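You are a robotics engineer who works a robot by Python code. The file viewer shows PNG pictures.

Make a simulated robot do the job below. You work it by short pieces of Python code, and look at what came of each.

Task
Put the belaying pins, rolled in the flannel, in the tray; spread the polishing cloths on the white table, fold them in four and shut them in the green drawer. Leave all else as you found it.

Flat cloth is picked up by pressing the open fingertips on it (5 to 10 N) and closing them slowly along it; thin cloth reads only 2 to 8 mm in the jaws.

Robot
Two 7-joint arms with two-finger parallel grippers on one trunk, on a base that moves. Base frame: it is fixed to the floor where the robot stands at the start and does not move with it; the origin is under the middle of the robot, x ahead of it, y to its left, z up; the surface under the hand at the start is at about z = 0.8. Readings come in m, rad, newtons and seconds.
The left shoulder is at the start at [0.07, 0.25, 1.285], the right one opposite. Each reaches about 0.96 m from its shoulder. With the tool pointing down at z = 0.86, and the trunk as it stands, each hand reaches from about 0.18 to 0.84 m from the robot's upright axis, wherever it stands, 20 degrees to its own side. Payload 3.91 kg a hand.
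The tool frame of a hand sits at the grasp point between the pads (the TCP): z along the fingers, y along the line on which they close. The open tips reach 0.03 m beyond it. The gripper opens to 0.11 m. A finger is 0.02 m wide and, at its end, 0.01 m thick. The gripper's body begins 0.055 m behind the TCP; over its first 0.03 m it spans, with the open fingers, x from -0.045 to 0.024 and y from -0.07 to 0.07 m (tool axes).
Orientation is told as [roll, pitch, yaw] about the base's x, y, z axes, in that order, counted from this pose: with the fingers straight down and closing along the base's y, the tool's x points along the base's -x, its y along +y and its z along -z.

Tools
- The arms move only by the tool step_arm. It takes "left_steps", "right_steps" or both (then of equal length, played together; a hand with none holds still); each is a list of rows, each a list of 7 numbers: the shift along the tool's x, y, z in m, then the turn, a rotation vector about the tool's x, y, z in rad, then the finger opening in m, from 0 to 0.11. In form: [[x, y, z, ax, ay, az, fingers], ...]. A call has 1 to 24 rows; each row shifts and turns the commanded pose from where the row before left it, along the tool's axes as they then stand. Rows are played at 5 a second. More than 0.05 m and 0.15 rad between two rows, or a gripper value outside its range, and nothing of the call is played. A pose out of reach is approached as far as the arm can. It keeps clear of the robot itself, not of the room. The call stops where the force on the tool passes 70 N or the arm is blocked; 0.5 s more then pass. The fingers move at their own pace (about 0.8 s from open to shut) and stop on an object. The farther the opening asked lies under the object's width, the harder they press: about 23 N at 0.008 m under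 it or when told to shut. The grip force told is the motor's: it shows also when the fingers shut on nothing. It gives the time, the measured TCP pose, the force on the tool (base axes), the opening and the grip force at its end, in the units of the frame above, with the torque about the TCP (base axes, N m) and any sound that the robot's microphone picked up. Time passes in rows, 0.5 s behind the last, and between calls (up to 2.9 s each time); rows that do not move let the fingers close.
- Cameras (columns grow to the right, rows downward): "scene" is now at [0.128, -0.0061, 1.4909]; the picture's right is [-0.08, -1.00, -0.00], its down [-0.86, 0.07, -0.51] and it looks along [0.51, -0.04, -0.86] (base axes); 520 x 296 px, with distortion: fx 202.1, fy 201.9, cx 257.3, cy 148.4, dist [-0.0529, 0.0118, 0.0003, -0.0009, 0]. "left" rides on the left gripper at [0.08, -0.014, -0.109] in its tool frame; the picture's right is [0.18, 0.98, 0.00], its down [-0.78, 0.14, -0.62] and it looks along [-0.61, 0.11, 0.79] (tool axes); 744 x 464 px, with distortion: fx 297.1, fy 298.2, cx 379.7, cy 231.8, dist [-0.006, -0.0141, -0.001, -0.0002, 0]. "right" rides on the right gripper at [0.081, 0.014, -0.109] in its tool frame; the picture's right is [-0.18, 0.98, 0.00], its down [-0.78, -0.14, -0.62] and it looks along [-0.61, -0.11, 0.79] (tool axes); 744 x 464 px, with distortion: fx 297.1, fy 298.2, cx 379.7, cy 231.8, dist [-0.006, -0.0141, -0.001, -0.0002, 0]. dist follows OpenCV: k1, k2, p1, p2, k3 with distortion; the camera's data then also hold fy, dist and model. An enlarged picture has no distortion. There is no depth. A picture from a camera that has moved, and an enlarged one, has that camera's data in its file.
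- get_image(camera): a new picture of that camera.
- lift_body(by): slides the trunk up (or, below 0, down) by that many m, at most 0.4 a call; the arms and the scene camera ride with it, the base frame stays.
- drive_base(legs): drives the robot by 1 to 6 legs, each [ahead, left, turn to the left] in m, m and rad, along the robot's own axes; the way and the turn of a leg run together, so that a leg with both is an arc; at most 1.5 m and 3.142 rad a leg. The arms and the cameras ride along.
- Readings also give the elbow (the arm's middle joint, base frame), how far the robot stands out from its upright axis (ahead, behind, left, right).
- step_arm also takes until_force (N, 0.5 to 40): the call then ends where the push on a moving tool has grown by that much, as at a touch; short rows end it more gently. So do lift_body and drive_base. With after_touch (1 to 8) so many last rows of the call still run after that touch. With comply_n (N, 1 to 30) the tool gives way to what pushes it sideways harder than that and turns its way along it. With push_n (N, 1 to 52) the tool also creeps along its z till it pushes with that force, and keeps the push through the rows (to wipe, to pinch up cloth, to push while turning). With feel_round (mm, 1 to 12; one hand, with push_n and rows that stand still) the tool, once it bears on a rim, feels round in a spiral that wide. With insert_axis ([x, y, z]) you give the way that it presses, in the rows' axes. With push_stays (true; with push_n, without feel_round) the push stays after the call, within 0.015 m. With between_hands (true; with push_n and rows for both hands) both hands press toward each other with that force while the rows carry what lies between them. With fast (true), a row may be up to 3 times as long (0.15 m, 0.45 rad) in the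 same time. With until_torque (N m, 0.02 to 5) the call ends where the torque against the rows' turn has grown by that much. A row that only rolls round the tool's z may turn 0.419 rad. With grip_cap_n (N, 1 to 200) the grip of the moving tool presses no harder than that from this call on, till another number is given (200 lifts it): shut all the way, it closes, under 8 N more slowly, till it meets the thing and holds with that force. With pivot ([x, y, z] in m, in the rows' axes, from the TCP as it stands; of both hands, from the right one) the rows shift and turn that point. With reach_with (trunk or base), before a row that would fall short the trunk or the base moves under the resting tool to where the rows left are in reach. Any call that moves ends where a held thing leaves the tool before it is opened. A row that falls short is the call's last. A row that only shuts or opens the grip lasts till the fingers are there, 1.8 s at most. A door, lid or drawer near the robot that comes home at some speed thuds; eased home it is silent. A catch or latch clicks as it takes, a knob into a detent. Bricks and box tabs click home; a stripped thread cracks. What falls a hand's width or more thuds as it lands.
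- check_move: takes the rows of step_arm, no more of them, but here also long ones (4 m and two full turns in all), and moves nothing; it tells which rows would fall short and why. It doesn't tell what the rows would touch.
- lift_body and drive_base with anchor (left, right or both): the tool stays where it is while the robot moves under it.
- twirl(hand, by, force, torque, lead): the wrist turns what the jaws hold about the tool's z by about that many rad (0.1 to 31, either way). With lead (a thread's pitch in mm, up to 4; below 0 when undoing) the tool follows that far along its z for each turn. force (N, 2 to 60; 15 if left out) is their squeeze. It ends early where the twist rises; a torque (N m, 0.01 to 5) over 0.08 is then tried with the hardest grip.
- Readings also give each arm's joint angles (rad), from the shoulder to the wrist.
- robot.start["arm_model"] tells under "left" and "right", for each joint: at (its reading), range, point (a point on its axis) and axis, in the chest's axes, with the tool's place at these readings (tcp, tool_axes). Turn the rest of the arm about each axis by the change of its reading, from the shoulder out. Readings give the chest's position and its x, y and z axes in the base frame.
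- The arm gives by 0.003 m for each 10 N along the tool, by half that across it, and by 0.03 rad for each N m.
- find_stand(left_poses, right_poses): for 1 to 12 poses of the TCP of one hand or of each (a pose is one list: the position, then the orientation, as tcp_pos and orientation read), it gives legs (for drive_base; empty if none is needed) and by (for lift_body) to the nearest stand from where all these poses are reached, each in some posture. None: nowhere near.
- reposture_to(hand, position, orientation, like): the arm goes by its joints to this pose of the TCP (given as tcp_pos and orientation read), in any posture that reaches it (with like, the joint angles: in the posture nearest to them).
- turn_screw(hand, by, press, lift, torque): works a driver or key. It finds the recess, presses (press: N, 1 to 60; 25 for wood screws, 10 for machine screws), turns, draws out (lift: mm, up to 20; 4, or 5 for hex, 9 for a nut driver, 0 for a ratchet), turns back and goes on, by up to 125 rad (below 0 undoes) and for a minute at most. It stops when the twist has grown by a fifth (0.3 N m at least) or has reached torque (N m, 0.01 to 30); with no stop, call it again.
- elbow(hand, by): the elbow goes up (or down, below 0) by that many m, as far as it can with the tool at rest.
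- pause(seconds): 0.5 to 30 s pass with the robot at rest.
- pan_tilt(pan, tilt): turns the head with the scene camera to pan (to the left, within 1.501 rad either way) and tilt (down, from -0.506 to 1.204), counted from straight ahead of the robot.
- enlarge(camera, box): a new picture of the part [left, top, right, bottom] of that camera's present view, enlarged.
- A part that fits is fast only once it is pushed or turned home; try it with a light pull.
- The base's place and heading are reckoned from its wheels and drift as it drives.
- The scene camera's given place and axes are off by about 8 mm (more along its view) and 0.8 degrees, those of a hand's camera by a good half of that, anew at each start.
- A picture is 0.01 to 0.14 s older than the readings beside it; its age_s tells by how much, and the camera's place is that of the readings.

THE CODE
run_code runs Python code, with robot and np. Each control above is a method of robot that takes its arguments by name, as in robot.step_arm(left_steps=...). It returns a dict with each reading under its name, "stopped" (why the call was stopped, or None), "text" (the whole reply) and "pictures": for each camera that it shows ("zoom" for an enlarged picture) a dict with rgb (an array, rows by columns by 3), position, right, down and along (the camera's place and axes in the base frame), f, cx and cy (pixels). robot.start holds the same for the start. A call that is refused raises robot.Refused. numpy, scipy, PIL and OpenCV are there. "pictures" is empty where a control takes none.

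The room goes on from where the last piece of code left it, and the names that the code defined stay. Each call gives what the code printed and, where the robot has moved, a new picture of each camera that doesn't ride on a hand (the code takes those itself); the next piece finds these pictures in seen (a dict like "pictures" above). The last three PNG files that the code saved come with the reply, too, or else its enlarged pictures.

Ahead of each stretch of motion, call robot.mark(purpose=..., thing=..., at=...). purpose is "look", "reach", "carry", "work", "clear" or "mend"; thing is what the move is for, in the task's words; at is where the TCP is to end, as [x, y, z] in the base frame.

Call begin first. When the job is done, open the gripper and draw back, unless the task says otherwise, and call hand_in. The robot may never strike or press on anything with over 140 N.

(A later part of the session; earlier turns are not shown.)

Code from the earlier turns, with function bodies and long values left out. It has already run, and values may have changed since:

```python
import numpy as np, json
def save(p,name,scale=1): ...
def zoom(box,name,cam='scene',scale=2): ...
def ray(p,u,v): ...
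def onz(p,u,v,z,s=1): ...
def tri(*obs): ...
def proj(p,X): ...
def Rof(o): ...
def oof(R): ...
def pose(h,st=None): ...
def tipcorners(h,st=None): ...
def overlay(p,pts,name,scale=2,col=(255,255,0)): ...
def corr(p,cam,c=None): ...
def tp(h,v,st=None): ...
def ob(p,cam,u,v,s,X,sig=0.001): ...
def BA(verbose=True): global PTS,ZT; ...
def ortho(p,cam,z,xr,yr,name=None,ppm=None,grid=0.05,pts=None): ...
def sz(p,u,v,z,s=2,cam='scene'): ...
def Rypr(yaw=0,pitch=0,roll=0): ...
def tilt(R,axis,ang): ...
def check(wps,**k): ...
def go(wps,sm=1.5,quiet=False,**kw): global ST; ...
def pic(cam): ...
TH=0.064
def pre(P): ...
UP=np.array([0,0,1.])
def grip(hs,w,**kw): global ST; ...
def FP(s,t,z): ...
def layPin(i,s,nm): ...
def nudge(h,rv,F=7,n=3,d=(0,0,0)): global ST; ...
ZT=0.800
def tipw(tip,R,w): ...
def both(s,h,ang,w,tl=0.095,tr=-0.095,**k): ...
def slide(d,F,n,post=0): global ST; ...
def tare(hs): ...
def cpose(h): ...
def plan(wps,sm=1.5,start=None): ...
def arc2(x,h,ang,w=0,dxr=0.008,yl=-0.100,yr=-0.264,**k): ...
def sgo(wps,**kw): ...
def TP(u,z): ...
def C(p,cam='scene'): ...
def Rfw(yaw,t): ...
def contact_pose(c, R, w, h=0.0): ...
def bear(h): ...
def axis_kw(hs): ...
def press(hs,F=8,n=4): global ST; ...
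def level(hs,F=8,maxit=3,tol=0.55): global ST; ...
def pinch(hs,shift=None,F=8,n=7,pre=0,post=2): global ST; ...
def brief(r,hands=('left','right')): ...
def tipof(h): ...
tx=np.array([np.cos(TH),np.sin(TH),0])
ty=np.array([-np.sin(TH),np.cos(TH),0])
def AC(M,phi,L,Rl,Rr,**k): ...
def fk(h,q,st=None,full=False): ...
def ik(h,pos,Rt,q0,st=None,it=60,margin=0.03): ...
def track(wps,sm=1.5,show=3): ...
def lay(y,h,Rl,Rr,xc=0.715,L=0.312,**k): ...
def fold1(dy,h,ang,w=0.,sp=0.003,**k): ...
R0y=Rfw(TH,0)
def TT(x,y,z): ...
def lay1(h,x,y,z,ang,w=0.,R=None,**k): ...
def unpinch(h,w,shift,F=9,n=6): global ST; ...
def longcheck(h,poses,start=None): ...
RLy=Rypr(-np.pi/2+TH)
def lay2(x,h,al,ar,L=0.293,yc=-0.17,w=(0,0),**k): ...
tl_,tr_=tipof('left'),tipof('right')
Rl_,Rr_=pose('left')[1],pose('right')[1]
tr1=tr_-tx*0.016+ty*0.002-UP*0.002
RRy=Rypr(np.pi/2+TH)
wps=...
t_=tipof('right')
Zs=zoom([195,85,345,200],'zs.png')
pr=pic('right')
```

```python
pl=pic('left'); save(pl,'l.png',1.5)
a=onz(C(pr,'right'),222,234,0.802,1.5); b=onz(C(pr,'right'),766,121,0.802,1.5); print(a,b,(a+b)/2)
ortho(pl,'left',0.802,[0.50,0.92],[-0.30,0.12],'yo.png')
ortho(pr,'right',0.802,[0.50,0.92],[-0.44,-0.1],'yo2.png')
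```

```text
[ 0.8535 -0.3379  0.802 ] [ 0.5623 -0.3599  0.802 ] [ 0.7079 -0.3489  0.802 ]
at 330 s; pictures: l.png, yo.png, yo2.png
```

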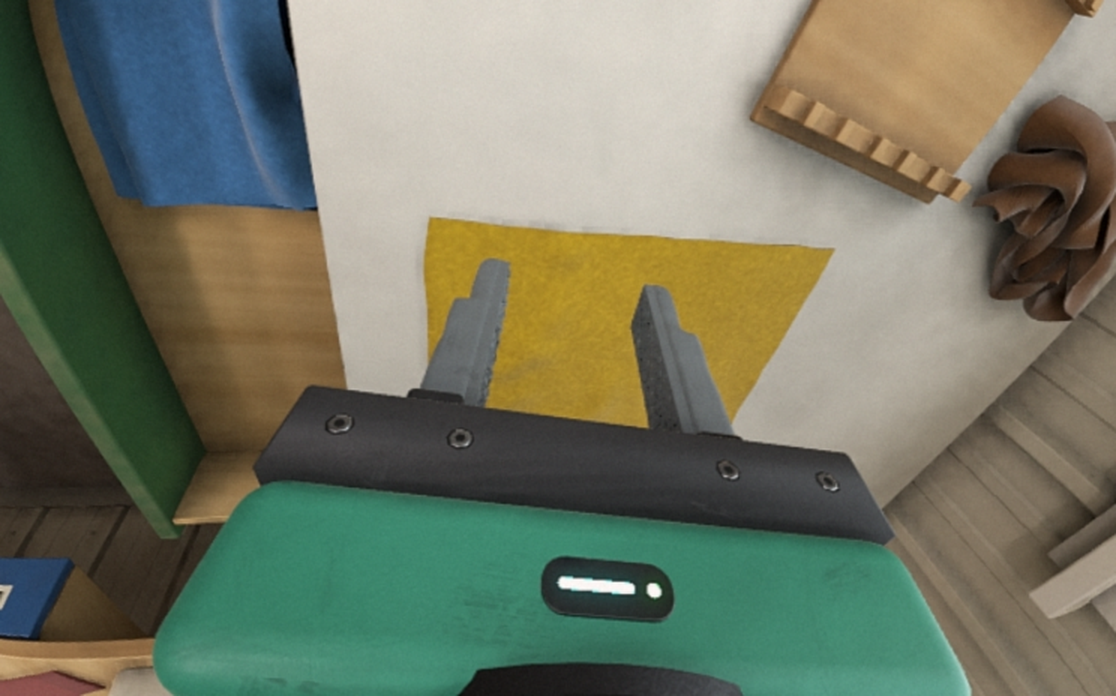

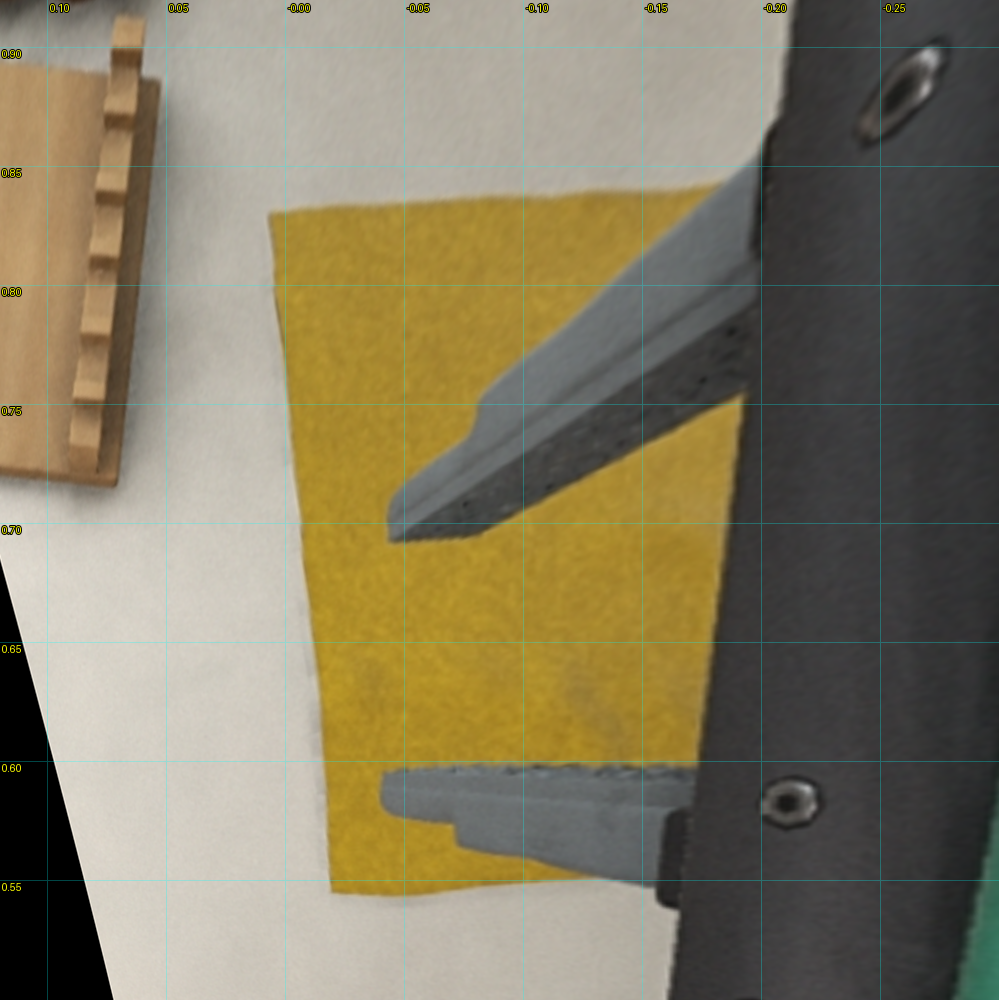

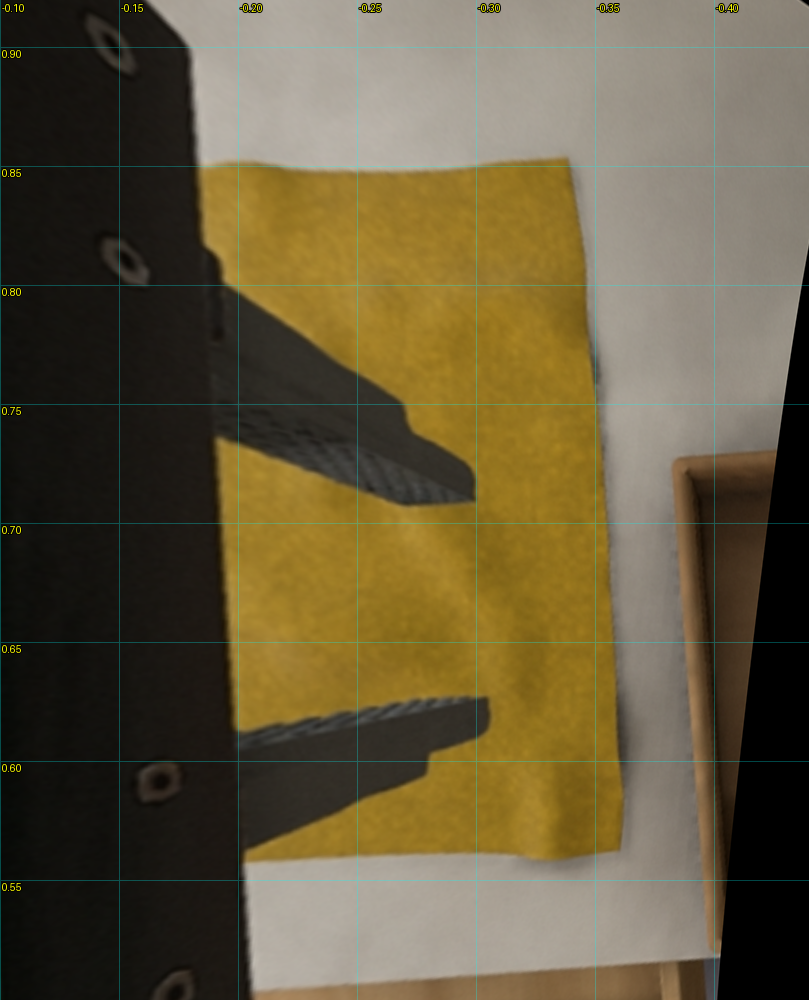

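```python
PL=np.array([0.691,-0.060,0.802]); PR=np.array([0.7045,-0.298,0.802])
mu=(PL-PR)/np.linalg.norm(PL-PR); mv=np.array([mu[1],-mu[0],0]); ym=np.arctan2(mv[1],mv[0]); print(ym)
Rl=Rypr(ym-np.pi/2); Rr=Rypr(ym+np.pi/2)
robot.mark(purpose='reach',thing='yellow polishing cloth',at=[0.691,-0.06,0.832])
sgo([dict(left=tipw(PL+UP*0.04,Rl,0.05),right=tipw(PR+UP*0.04,Rr,0.05)),dict(left=tipw(PL+UP*0.004,Rl,0.05),right=tipw(PR+UP*0.006,Rr,0.05),v=0.02)])
hs=['left','right']; tare(hs); press(hs,8,4); ok=level(hs,8); print(ok)
if ok:
    robot.mark(purpose='work',thing='yellow polishing cloth',at=[0.691,-0.06,0.832])
    pinch(hs,F=8)
Zs=zoom([195,85,345,200],'zs.png')
pl=pic('left'); save(pl,'l.png',1.5)
pr=pic('right'); save(pr,'r.png',1.5)
```

```text
0.056661971852793064
rows 7
L [ 0.6916 -0.0602  0.8365] o [ 0.     0.004 -1.516] F [0.1, 0.2, 0.2] w 0.0487 g 0.0
R [ 0.7046 -0.2985  0.8376] o [0.    0.001 1.63 ] F [0.0, 0.0, -0.3] w 0.0504 g 0.0
L [ 0.6913 -0.0608  0.8299] o [-0.002  0.002 -1.516] F [0.1, -0.2, 9.4] w 0.0487 g 0.0
R [ 0.705  -0.2984  0.8325] o [-0.002  0.001  1.63 ] F [-0.7, -0.5, 8.1] w 0.0504 g 0.1
left bear -0.74 [ 0.  -0.4  9.2]
right bear 0.02 [-0.7 -0.5  8.4]
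left bear 0.03 [-0.8 -0.4  7.5]
right bear -0.43 [-1.5 -0.9  7.8]
True
L [ 0.6917 -0.0607  0.8298] o [ 0.     0.    -1.515] F [-0.4, 1.3, 8.9] w 0.0021 g 23.2
R [ 0.705  -0.2981  0.8327] o [ 0.003 -0.002  1.629] F [-0.9, -0.8, 7.8] w 0.0021 g 22.4
at 339 s; pictures: scene, zs.png, l.png, r.png
```

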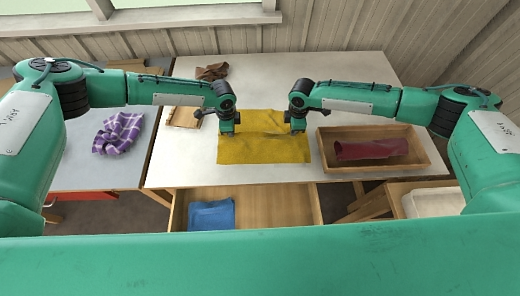

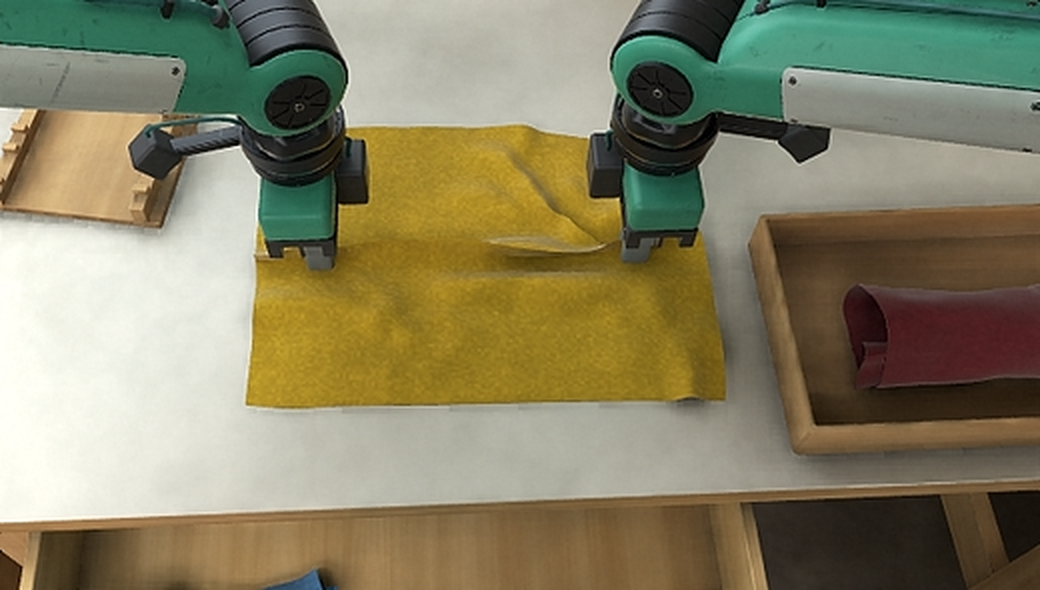

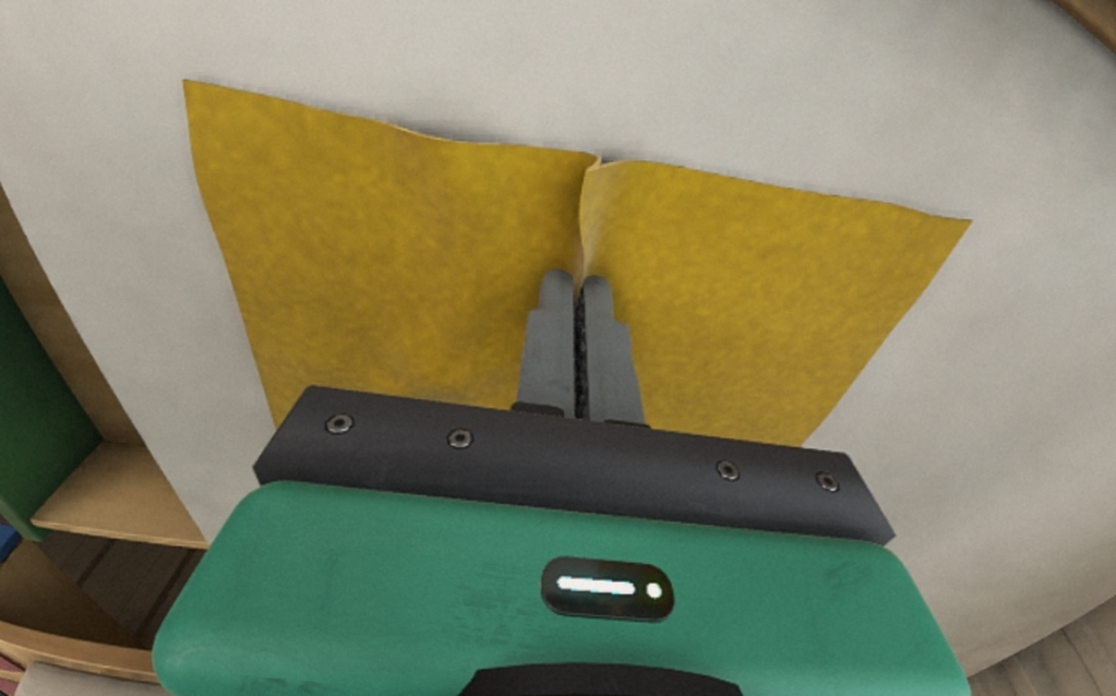

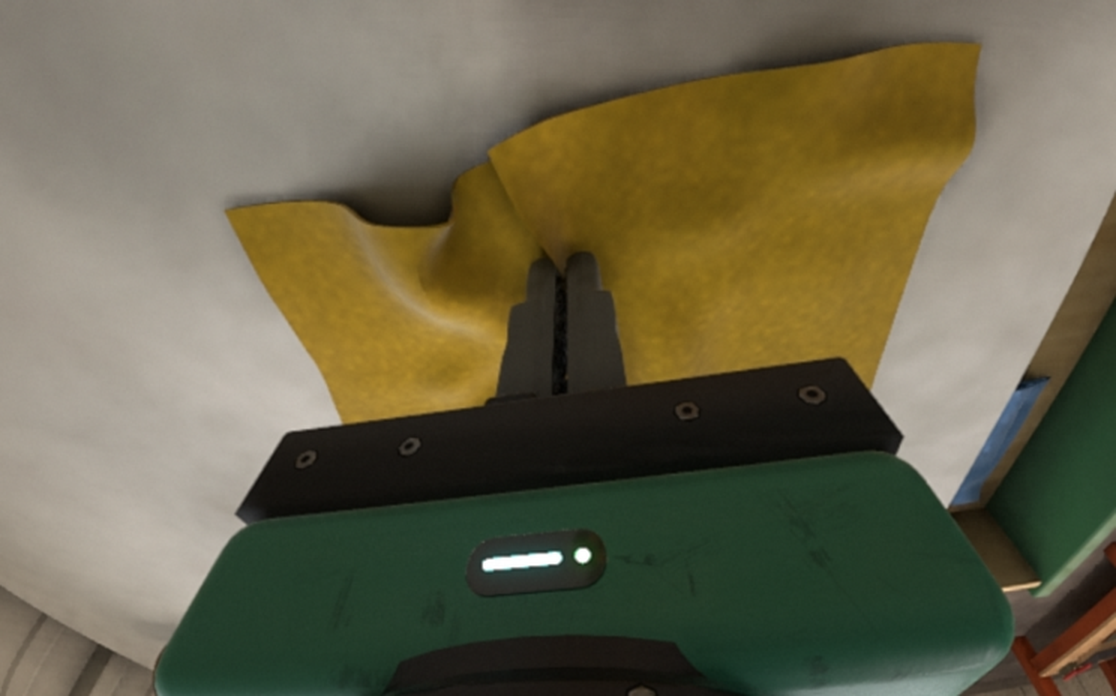

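```python
for nm in ('w1','w2'):
    for w_ in globals()[nm]:
        out=[]
        for h in ('left','right'):
            if h in w_:
                P_,R_,W_=w_[h]; out.append((h[0],(np.array(P_)+R_[:,2]*0.03).round(3).tolist(),R_[:,2].round(2).tolist(),W_))
        print(nm,out,{k:v for k,v in w_.items() if k not in('left','right')})
```

```text
Traceback (most recent call last):
  File "code131", line 6, in <module>
    P_,R_,W_=w_[h]; out.append((h[0],(np.array(P_)+R_[:,2]*0.03).round(3).tolist(),R_[:,2].round(2).tolist(),W_))
             ~~^^^
TypeError: string indices must be integers, not 'str'
at 339 s; pictures: none, as the robot has not moved
```

```python
def foldA(dx,h,ang,w=0.,sp=0.003,**k):
    return dict(left=tipw([*(PL+mv*dx+mu*sp/2)[:2],ZT+h],tilt(Rl,mu,-ang),w),right=tipw([*(PR+mv*dx-mu*sp/2)[:2],ZT+h+0.002],tilt(Rr,mu,-ang),w),**k)
wA=[foldA(0,0.012,0,sp=0,n=2),foldA(0.01,0.09,0,v=0.03),foldA(0.04,0.148,0.05,v=0.025)]
wB=[foldA(0.025,0.135,0.15,v=0.02),foldA(-0.015,0.10,0.3,v=0.02),foldA(-0.065,0.05,0.5,v=0.02),foldA(-0.10,0.02,0.6,v=0.018),foldA(-0.112,0.012,0.62,v=0.015)]
print(wB[-1]['left'][1][:,2],wB[-1]['right'][1][:,2])
track(wA+wB,show=6)
robot.mark(purpose='work',thing='yellow polishing cloth',at=[float(x) for x in wB[-1]['left'][0]])
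sgo(wA)
Zs=zoom([195,60,345,175],'zs.png')
pl=pic('left'); save(pl,'l.png',1.5)
pr=pic('right'); save(pr,'r.png',1.5)
```

```text
[ 0.5801  0.0329 -0.8139] [ 0.5801  0.0329 -0.8139]
l 6 [ 1.51  0.41 -1.93  1.57  1.51 -1.19 -0.4 ] 0.0
l 12 [ 1.55  0.46 -2.01  1.84  1.12 -1.12 -0.04] 0.0
l 18 [ 1.36  0.44 -2.15  2.04  0.48 -1.27  0.42] 0.0
l 21 [ 1.29  0.42 -2.19  2.06  0.32 -1.35  0.51] 0.0001
r 6 [ 1.28  0.62 -1.59  1.66  1.31 -1.4  -0.5 ] 0.0
r 12 [ 1.26  0.71 -1.64  1.92  0.98 -1.32 -0.25] 0.0
r 18 [ 1.04  0.75 -1.79  2.12  0.34 -1.32  0.09] 0.0
r 21 [ 0.97  0.75 -1.84  2.14  0.17 -1.36  0.17] 0.0001
rows 9
L [ 0.7296 -0.0564  0.9785] o [ 0.047  0.    -1.517] F [0.0, 0.1, 0.0] w 0.0021 g 23.5
R [ 0.743  -0.2961  0.9802] o [-0.049  0.007  1.63 ] F [-0.3, -0.2, -0.2] w 0.0021 g 22.6
at 342 s; pictures: scene, zs.png, l.png, r.png
```

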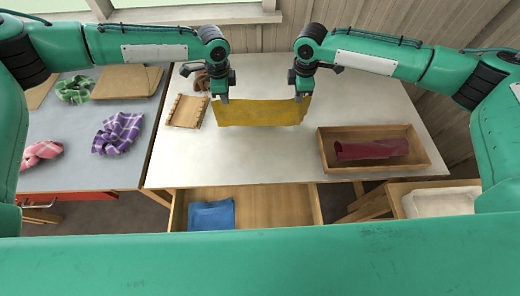

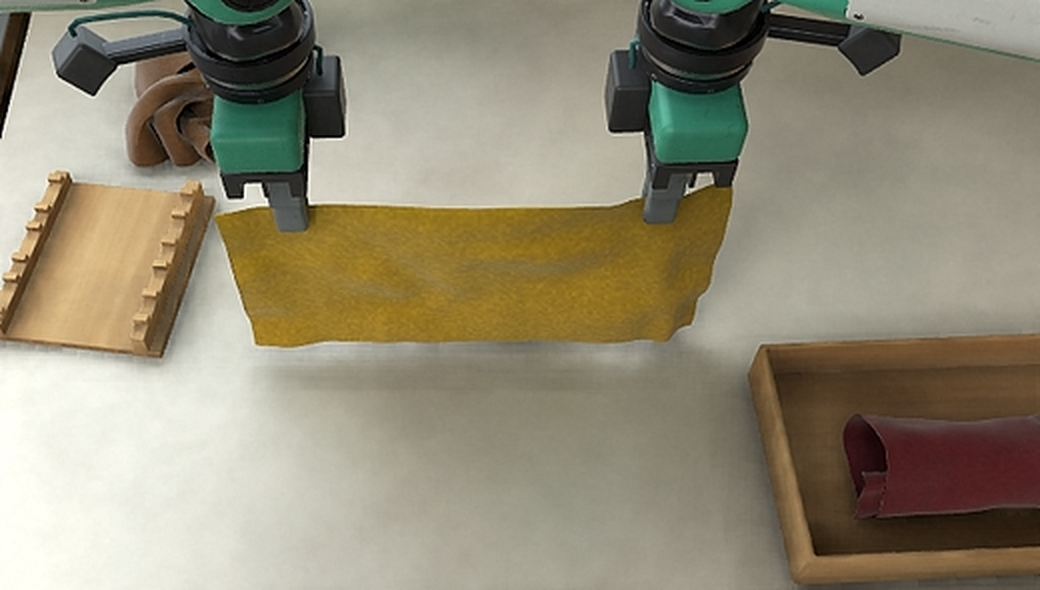

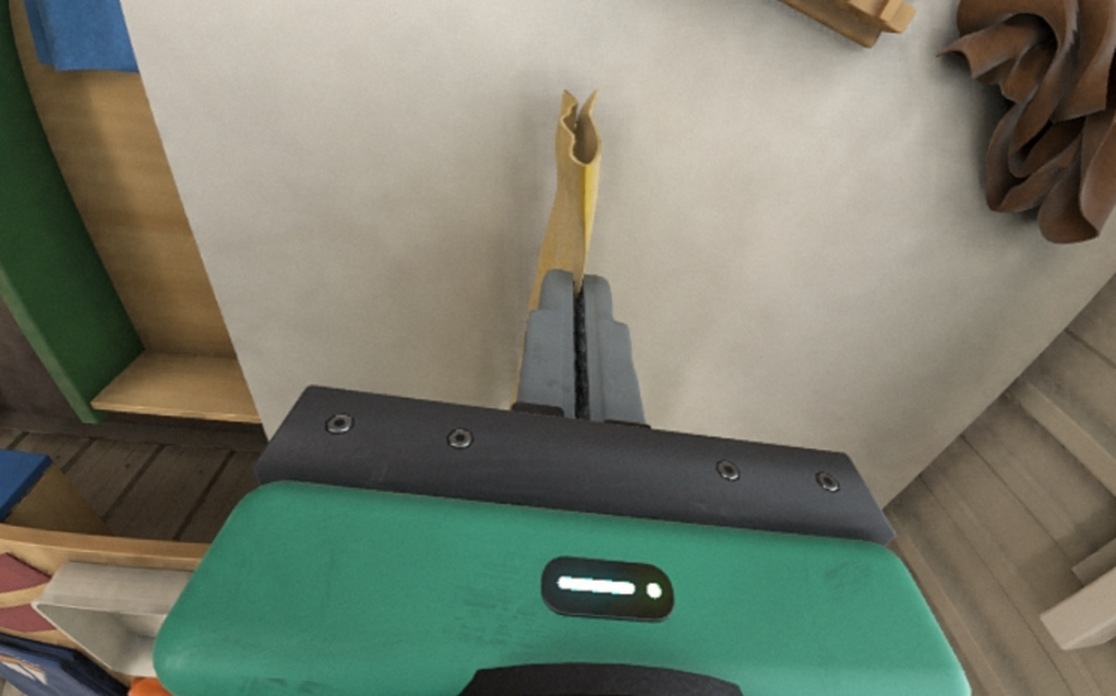

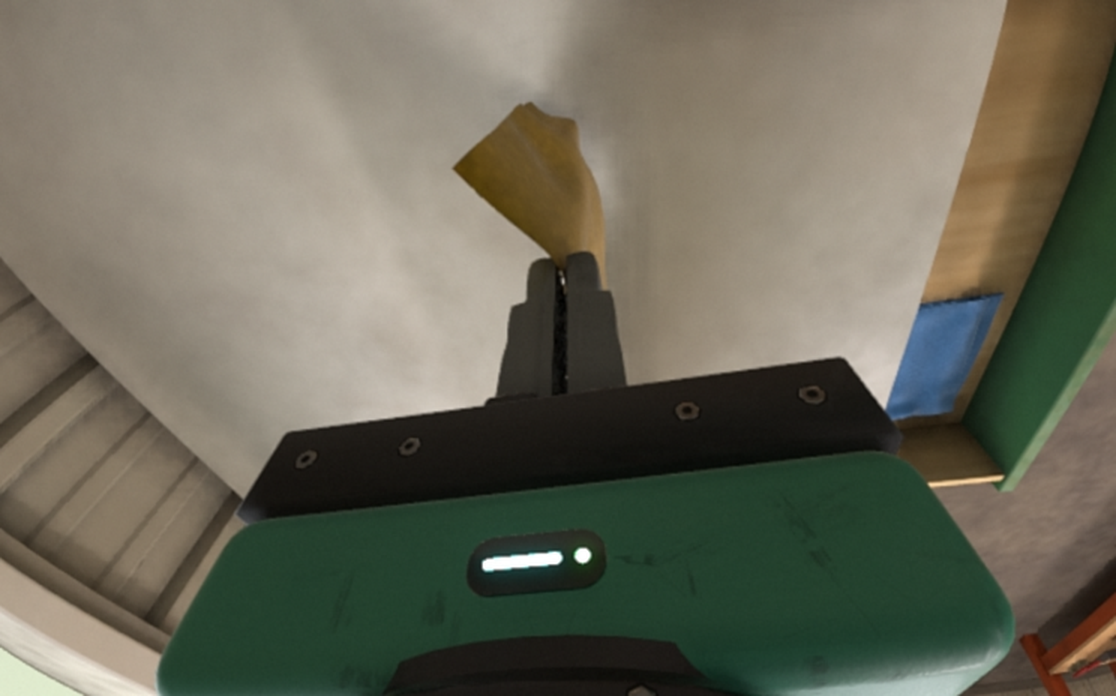

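```python
sgo(wB)
Zs=zoom([195,85,345,200],'zs.png')
pl=pic('left'); save(pl,'l.png',1.5)
pr=pic('right'); save(pr,'r.png',1.5)
```

```text
rows 14
L [ 0.5612 -0.066   0.8356] o [ 0.62  -0.002 -1.515] F [0.5, -0.3, 0.0] w 0.0021 g 22.9
R [ 0.5747 -0.307   0.8375] o [-0.627 -0.005  1.628] F [0.7, -0.1, 0.1] w 0.0021 g 22.5
at 347 s; pictures: scene, zs.png, l.png, r.png
```

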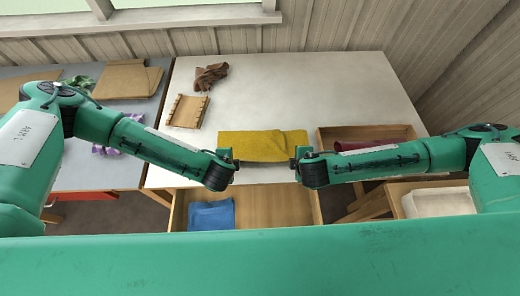

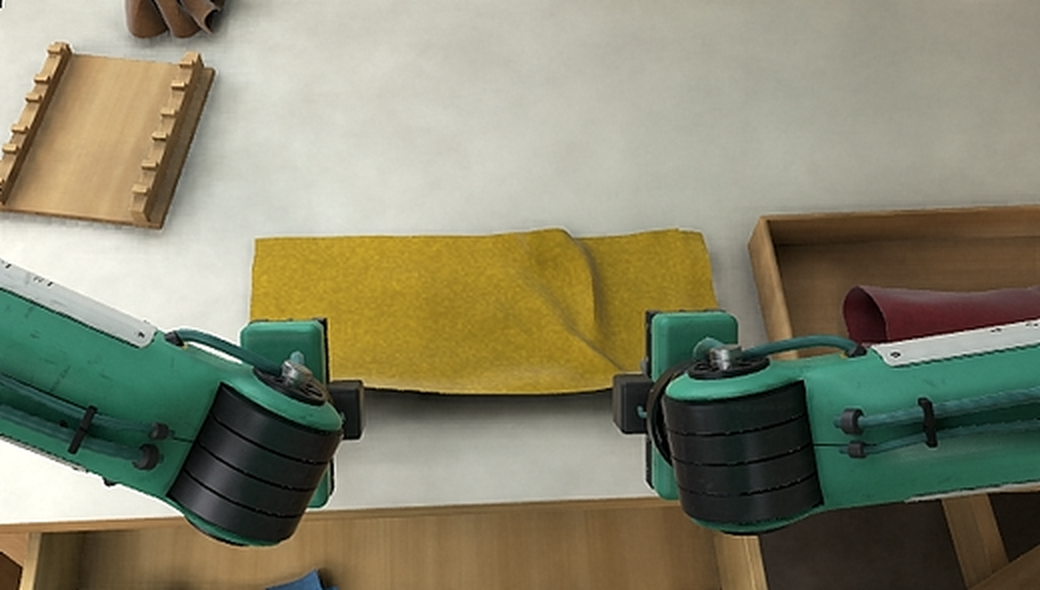

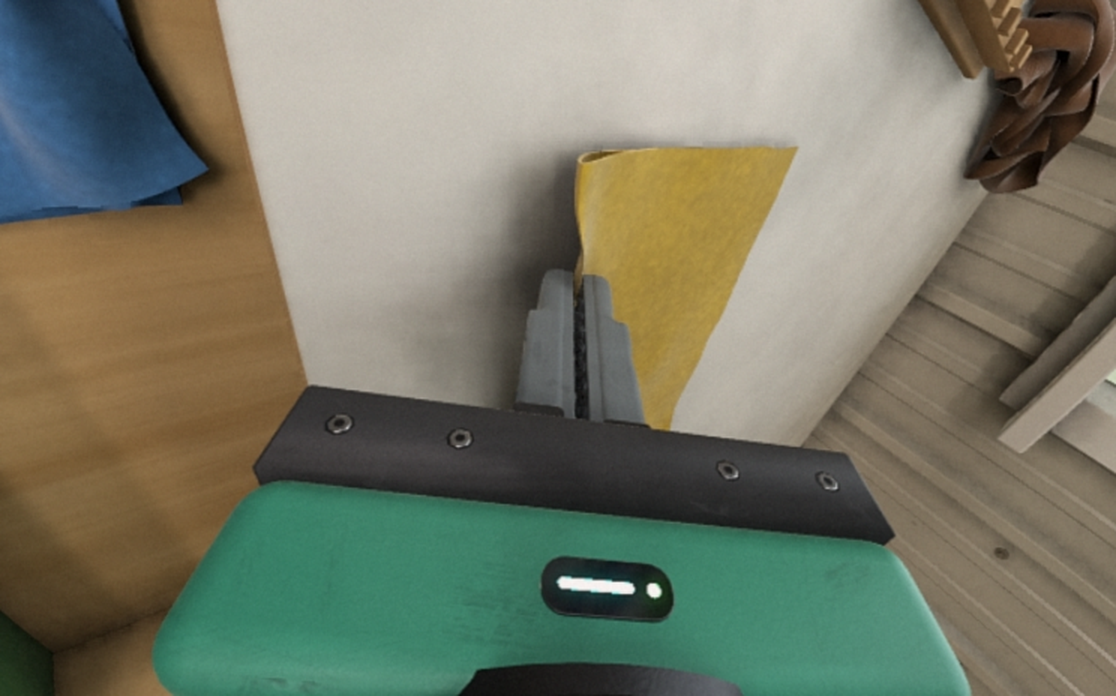

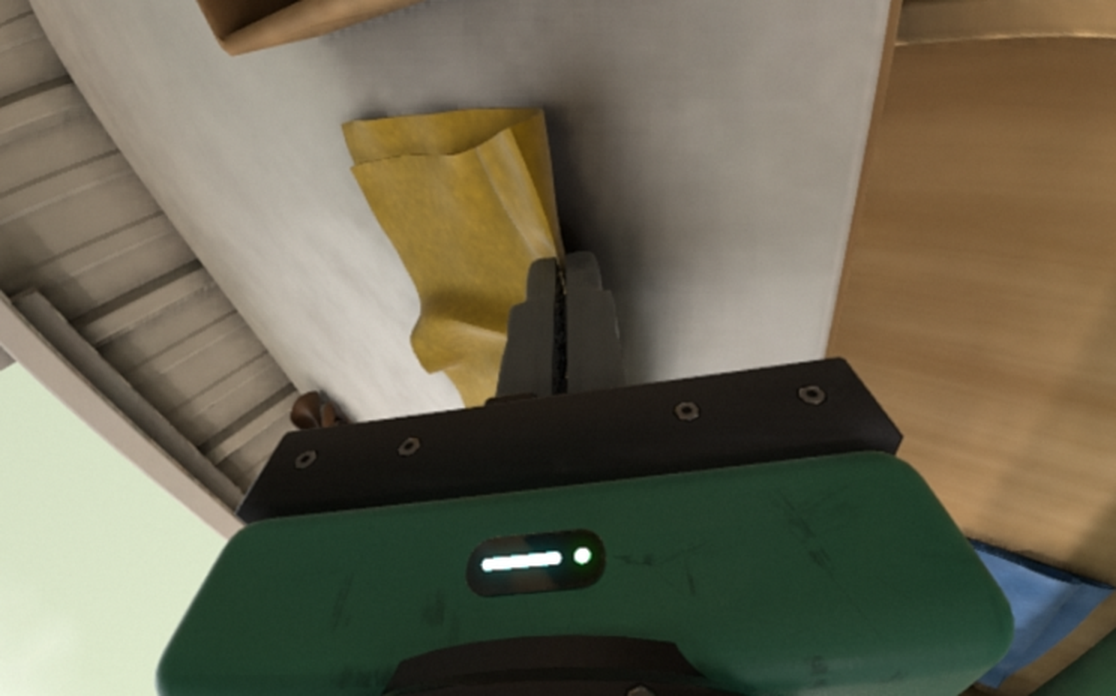

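```python
robot.mark(purpose='clear',thing='yellow polishing cloth',at=[0.62,-0.24,0.95])
wps=[foldA(-0.114,0.014,0.62,w=0.014,n=2),foldA(-0.14,0.032,0.62,w=0.016,v=0.015),
     dict(left=tipw([0.56,0.0,0.89],tilt(Rl,mu,-0.4),0.03),right=tipw([0.57,-0.30,0.89],tilt(Rypr(1.1),mu,-0.35),0.04)),
     dict(left=tipw([0.60,0.10,0.95],Rfw(-0.9,0.2),0.04),right=tipw([0.615,-0.235,0.93],Rypr(ym),0.07))]
sgo(wps)
Zs=zoom([195,85,345,200],'zs.png')
ortho(Zs,'scene',0.803,[0.50,0.80],[-0.42,0.08],'yo.png')
pr=pic('right'); save(pr,'r.png',1.5)
ortho(pr,'right',0.803,[0.50,0.80],[-0.42,0.08],'yo2.png')
```

```text
rows 18
L [0.596  0.1043 0.9794] o [ 0.    -0.199 -0.897] F [0.0, -0.1, -0.1] w 0.0395 g 0.1
R [ 0.6162 -0.235   0.9597] o [-0.007  0.005  0.058] F [0.3, 0.0, 0.1] w 0.0685 g 0.1
at 352 s; pictures: scene, yo.png, r.png, yo2.png
```

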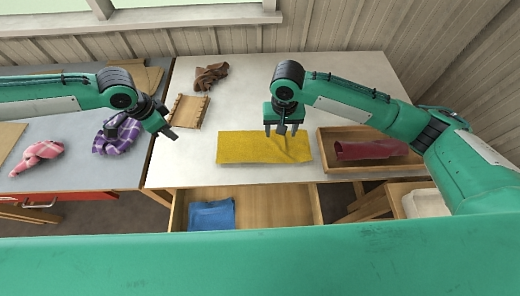

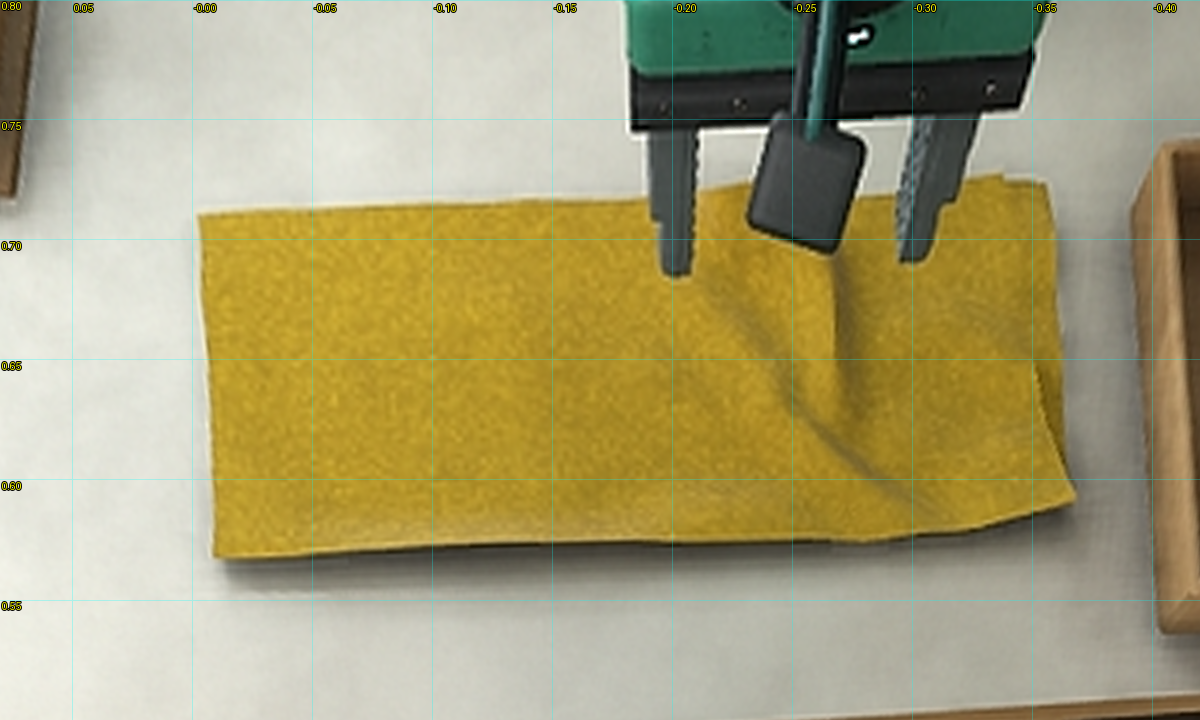

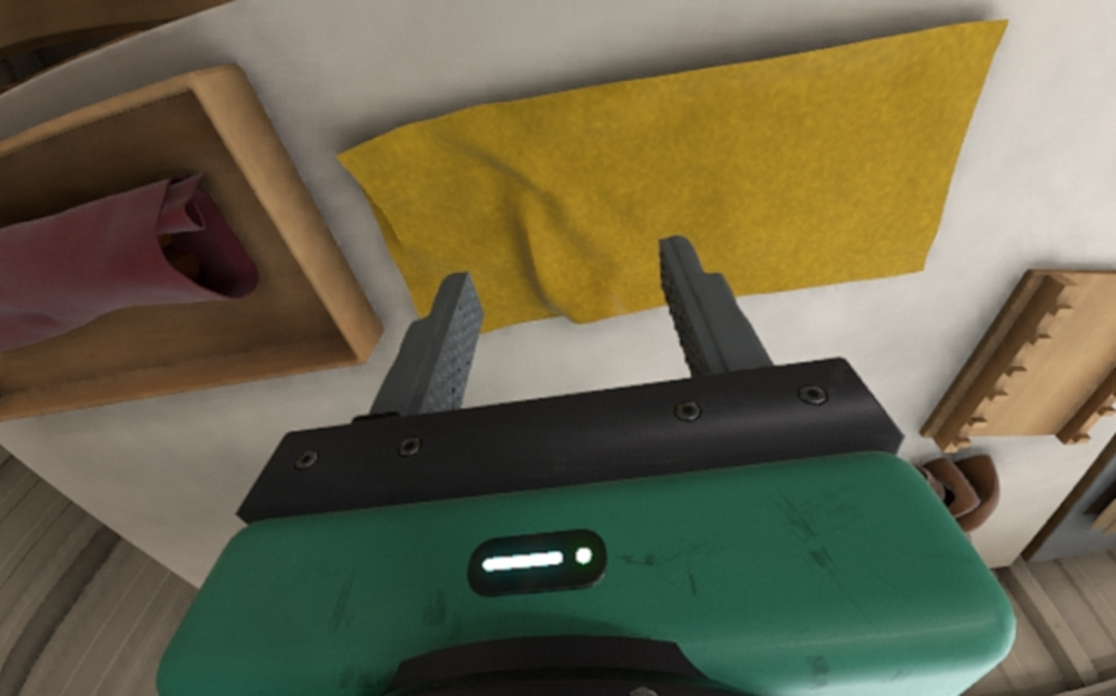

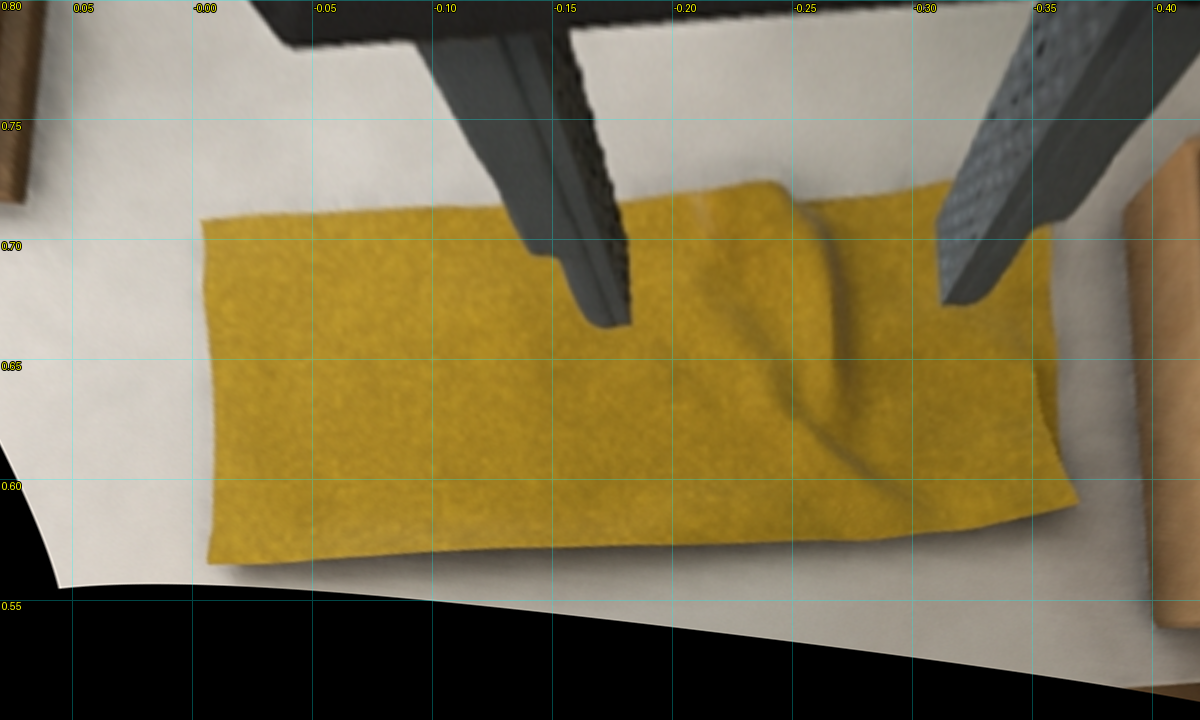

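```python
P2=np.array([0.643,-0.183,0.803]); R2=Rypr(0.045)
robot.mark(purpose='reach',thing='yellow polishing cloth',at=[0.643,-0.183,0.834])
sgo([dict(right=tipw(P2+UP*0.04,R2,0.07)),dict(right=tipw(P2+UP*0.007,R2,0.07),v=0.02)])
hs=['right']; tare(hs); press(hs,9,4); ok=level(hs,9); print(ok)
if ok:
    robot.mark(purpose='work',thing='yellow polishing cloth',at=[0.643,-0.183,0.834])
    pinch(hs,F=9,n=9)
Zs=zoom([195,85,345,200],'zs.png')
pr=pic('right'); save(pr,'r.png',1.5)
```

```text
rows 6
R [ 0.6429 -0.1823  0.8402] o [ 0.    -0.002  0.038] F [0.0, -0.4, -0.2] w 0.0685 g 0.0
R [ 0.6432 -0.182   0.8339] o [ 0.005 -0.004  0.04 ] F [-0.9, -1.1, 10.7] w 0.0701 g 0.1
right bear 0.14 [-0.9 -0.7 10.9]
True
R [ 0.6434 -0.182   0.834 ] o [ 0.007 -0.003  0.046] F [-1.2, -1.6, 8.7] w 0.0042 g 4.4
at 364 s; pictures: scene, zs.png, r.png
```

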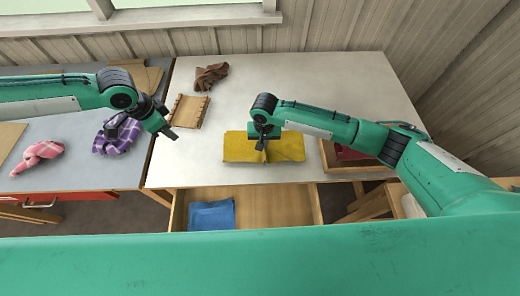

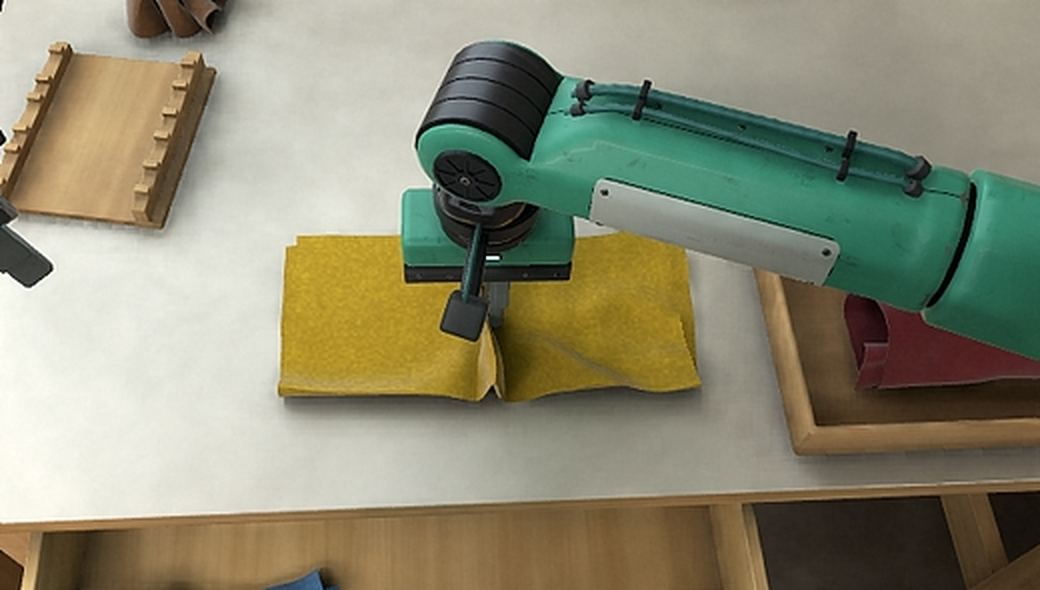

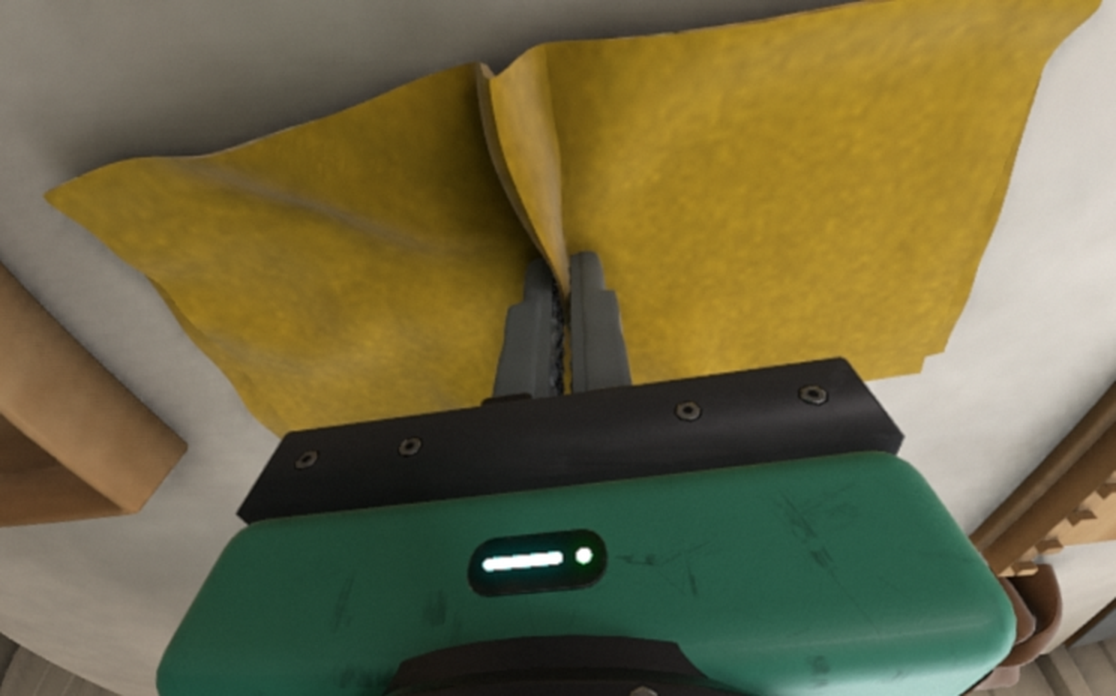

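```python
t0=tipof('right')
wA=[dict(right=tipw([t0[0],t0[1],0.807],R2,0),n=3),dict(right=tipw([0.643,-0.175,0.90],R0y,0),v=0.03),lay1('right',0.64,-0.125,0.975,0.0,v=0.025),lay1('right',0.64,-0.085,0.975,0.0,v=0.02)]
robot.mark(purpose='work',thing='yellow polishing cloth',at=[0.64,-0.26,0.84])
sgo(wA)
Zs=zoom([195,60,345,175],'zs.png')
pl=pic('left'); save(pl,'l.png',1.5)
pr=pic('right'); save(pr,'r.png',1.5)
print(tilt(R0y,tx,0.6)[:,2])
```

```text
rows 14
R [ 0.6348 -0.0849  1.0045] o [-0.005 -0.002  0.056] F [-0.1, 0.2, -0.4] w 0.0038 g 3.4
[-0.0361  0.5635 -0.8253]
at 368 s; pictures: scene, zs.png, l.png, r.png
```

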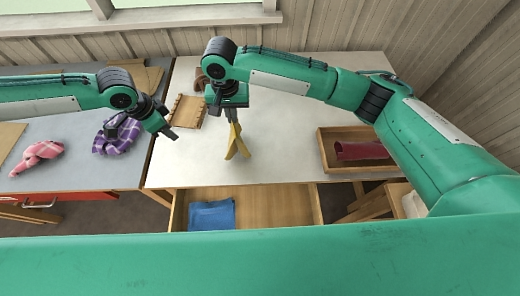

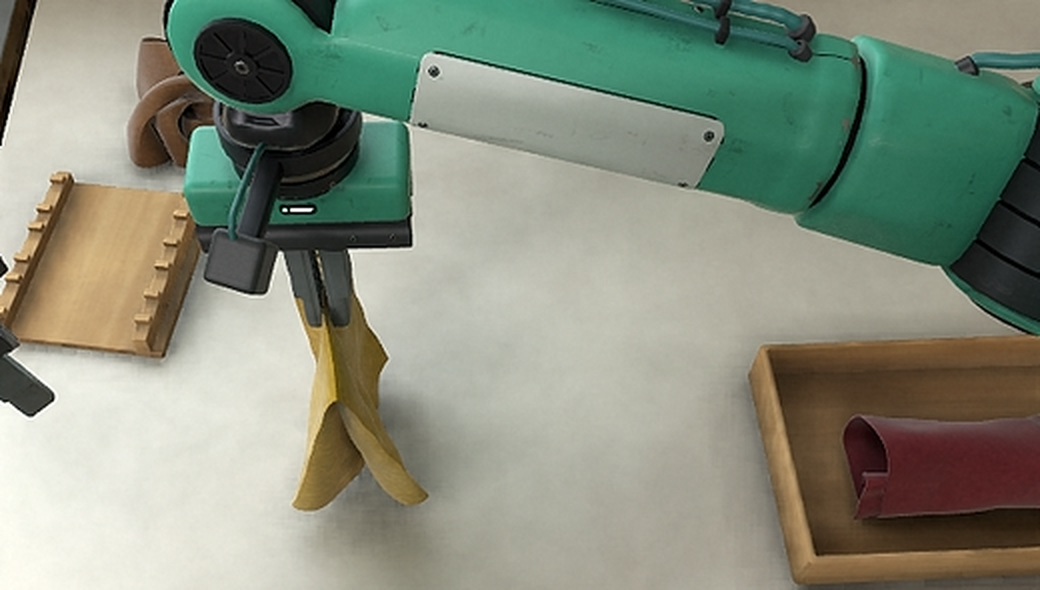

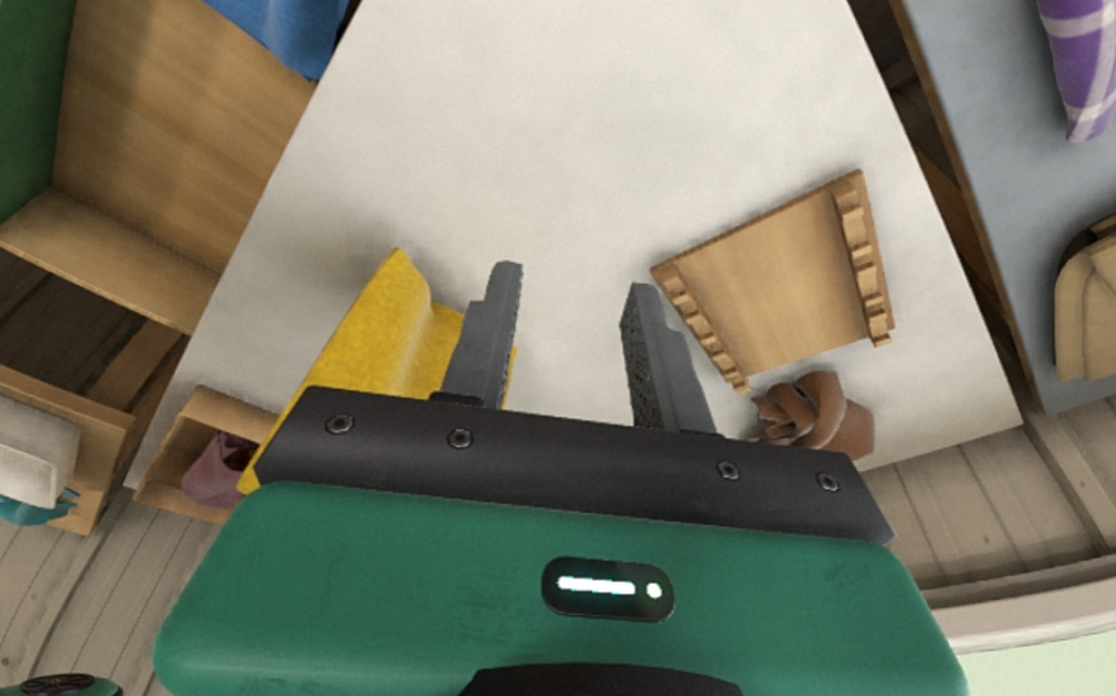

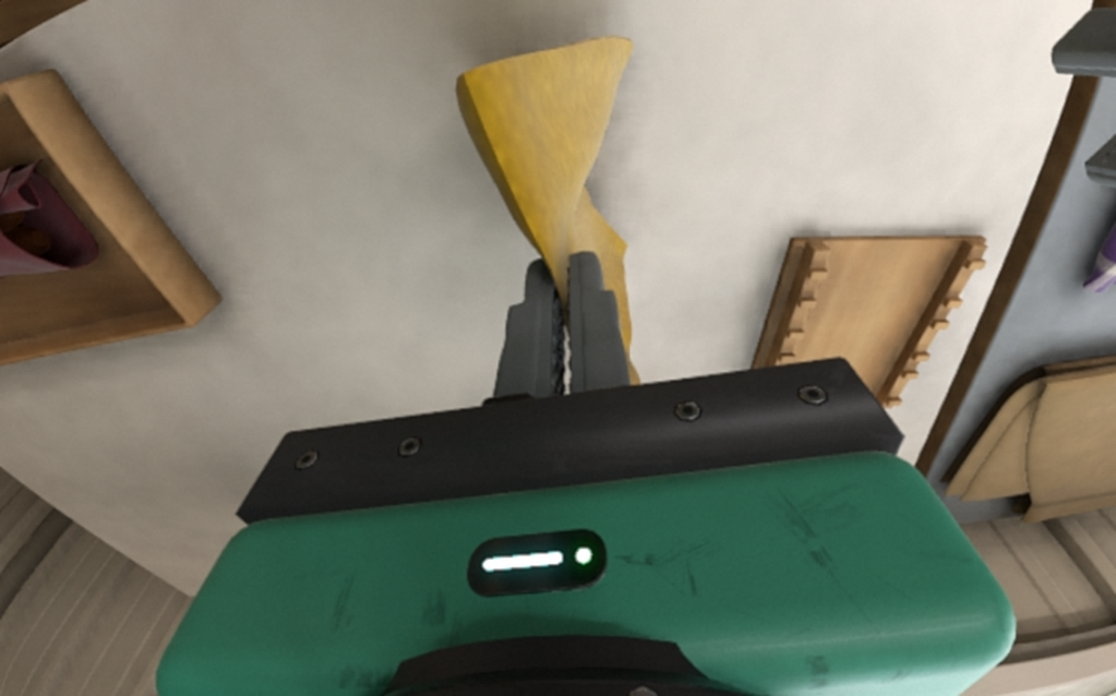

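```python
print(tri((C(Zs),303,510,2),(C(pr,'right'),630,40,1.5),(C(pl,'left'),398,249,1.5)))
print(tri((C(Zs),334,402,2),(C(pr,'right'),466,76,1.5)))
print(tipof('right'))
print(sz(Zs,426,497,0.83),sz(Zs,426,497,0.82))
```

```text
(array([ 0.5771, -0.0494,  0.8191]), [0.0055, 0.0059, 0.001])
(array([ 0.5655, -0.0993,  0.9868]), [0.0024, 0.0024])
[ 0.6349 -0.085   0.9745]
[ 0.5843 -0.1433  0.83  ] [ 0.5893 -0.1428  0.82  ]
at 368 s; pictures: none, as the robot has not moved
```

```python
wB=[lay1('right',0.64,-0.095,0.952,0.05,v=0.02),lay1('right',0.64,-0.14,0.925,0.2,v=0.02),lay1('right',0.64,-0.20,0.862,0.42,v=0.02),lay1('right',0.64,-0.238,0.824,0.55,v=0.018),lay1('right',0.64,-0.252,0.814,0.58,v=0.015)]
sgo(wB)
Zs=zoom([195,85,345,200],'zs.png')
pl=pic('left'); save(pl,'l.png',1.5)
pr=pic('right'); save(pr,'r.png',1.5)
```

```text
rows 15
R [ 0.6462 -0.268   0.8382] o [0.581 0.    0.067] F [0.0, -0.9, 0.4] w 0.0038 g 3.6
at 374 s; pictures: scene, zs.png, l.png, r.png
```

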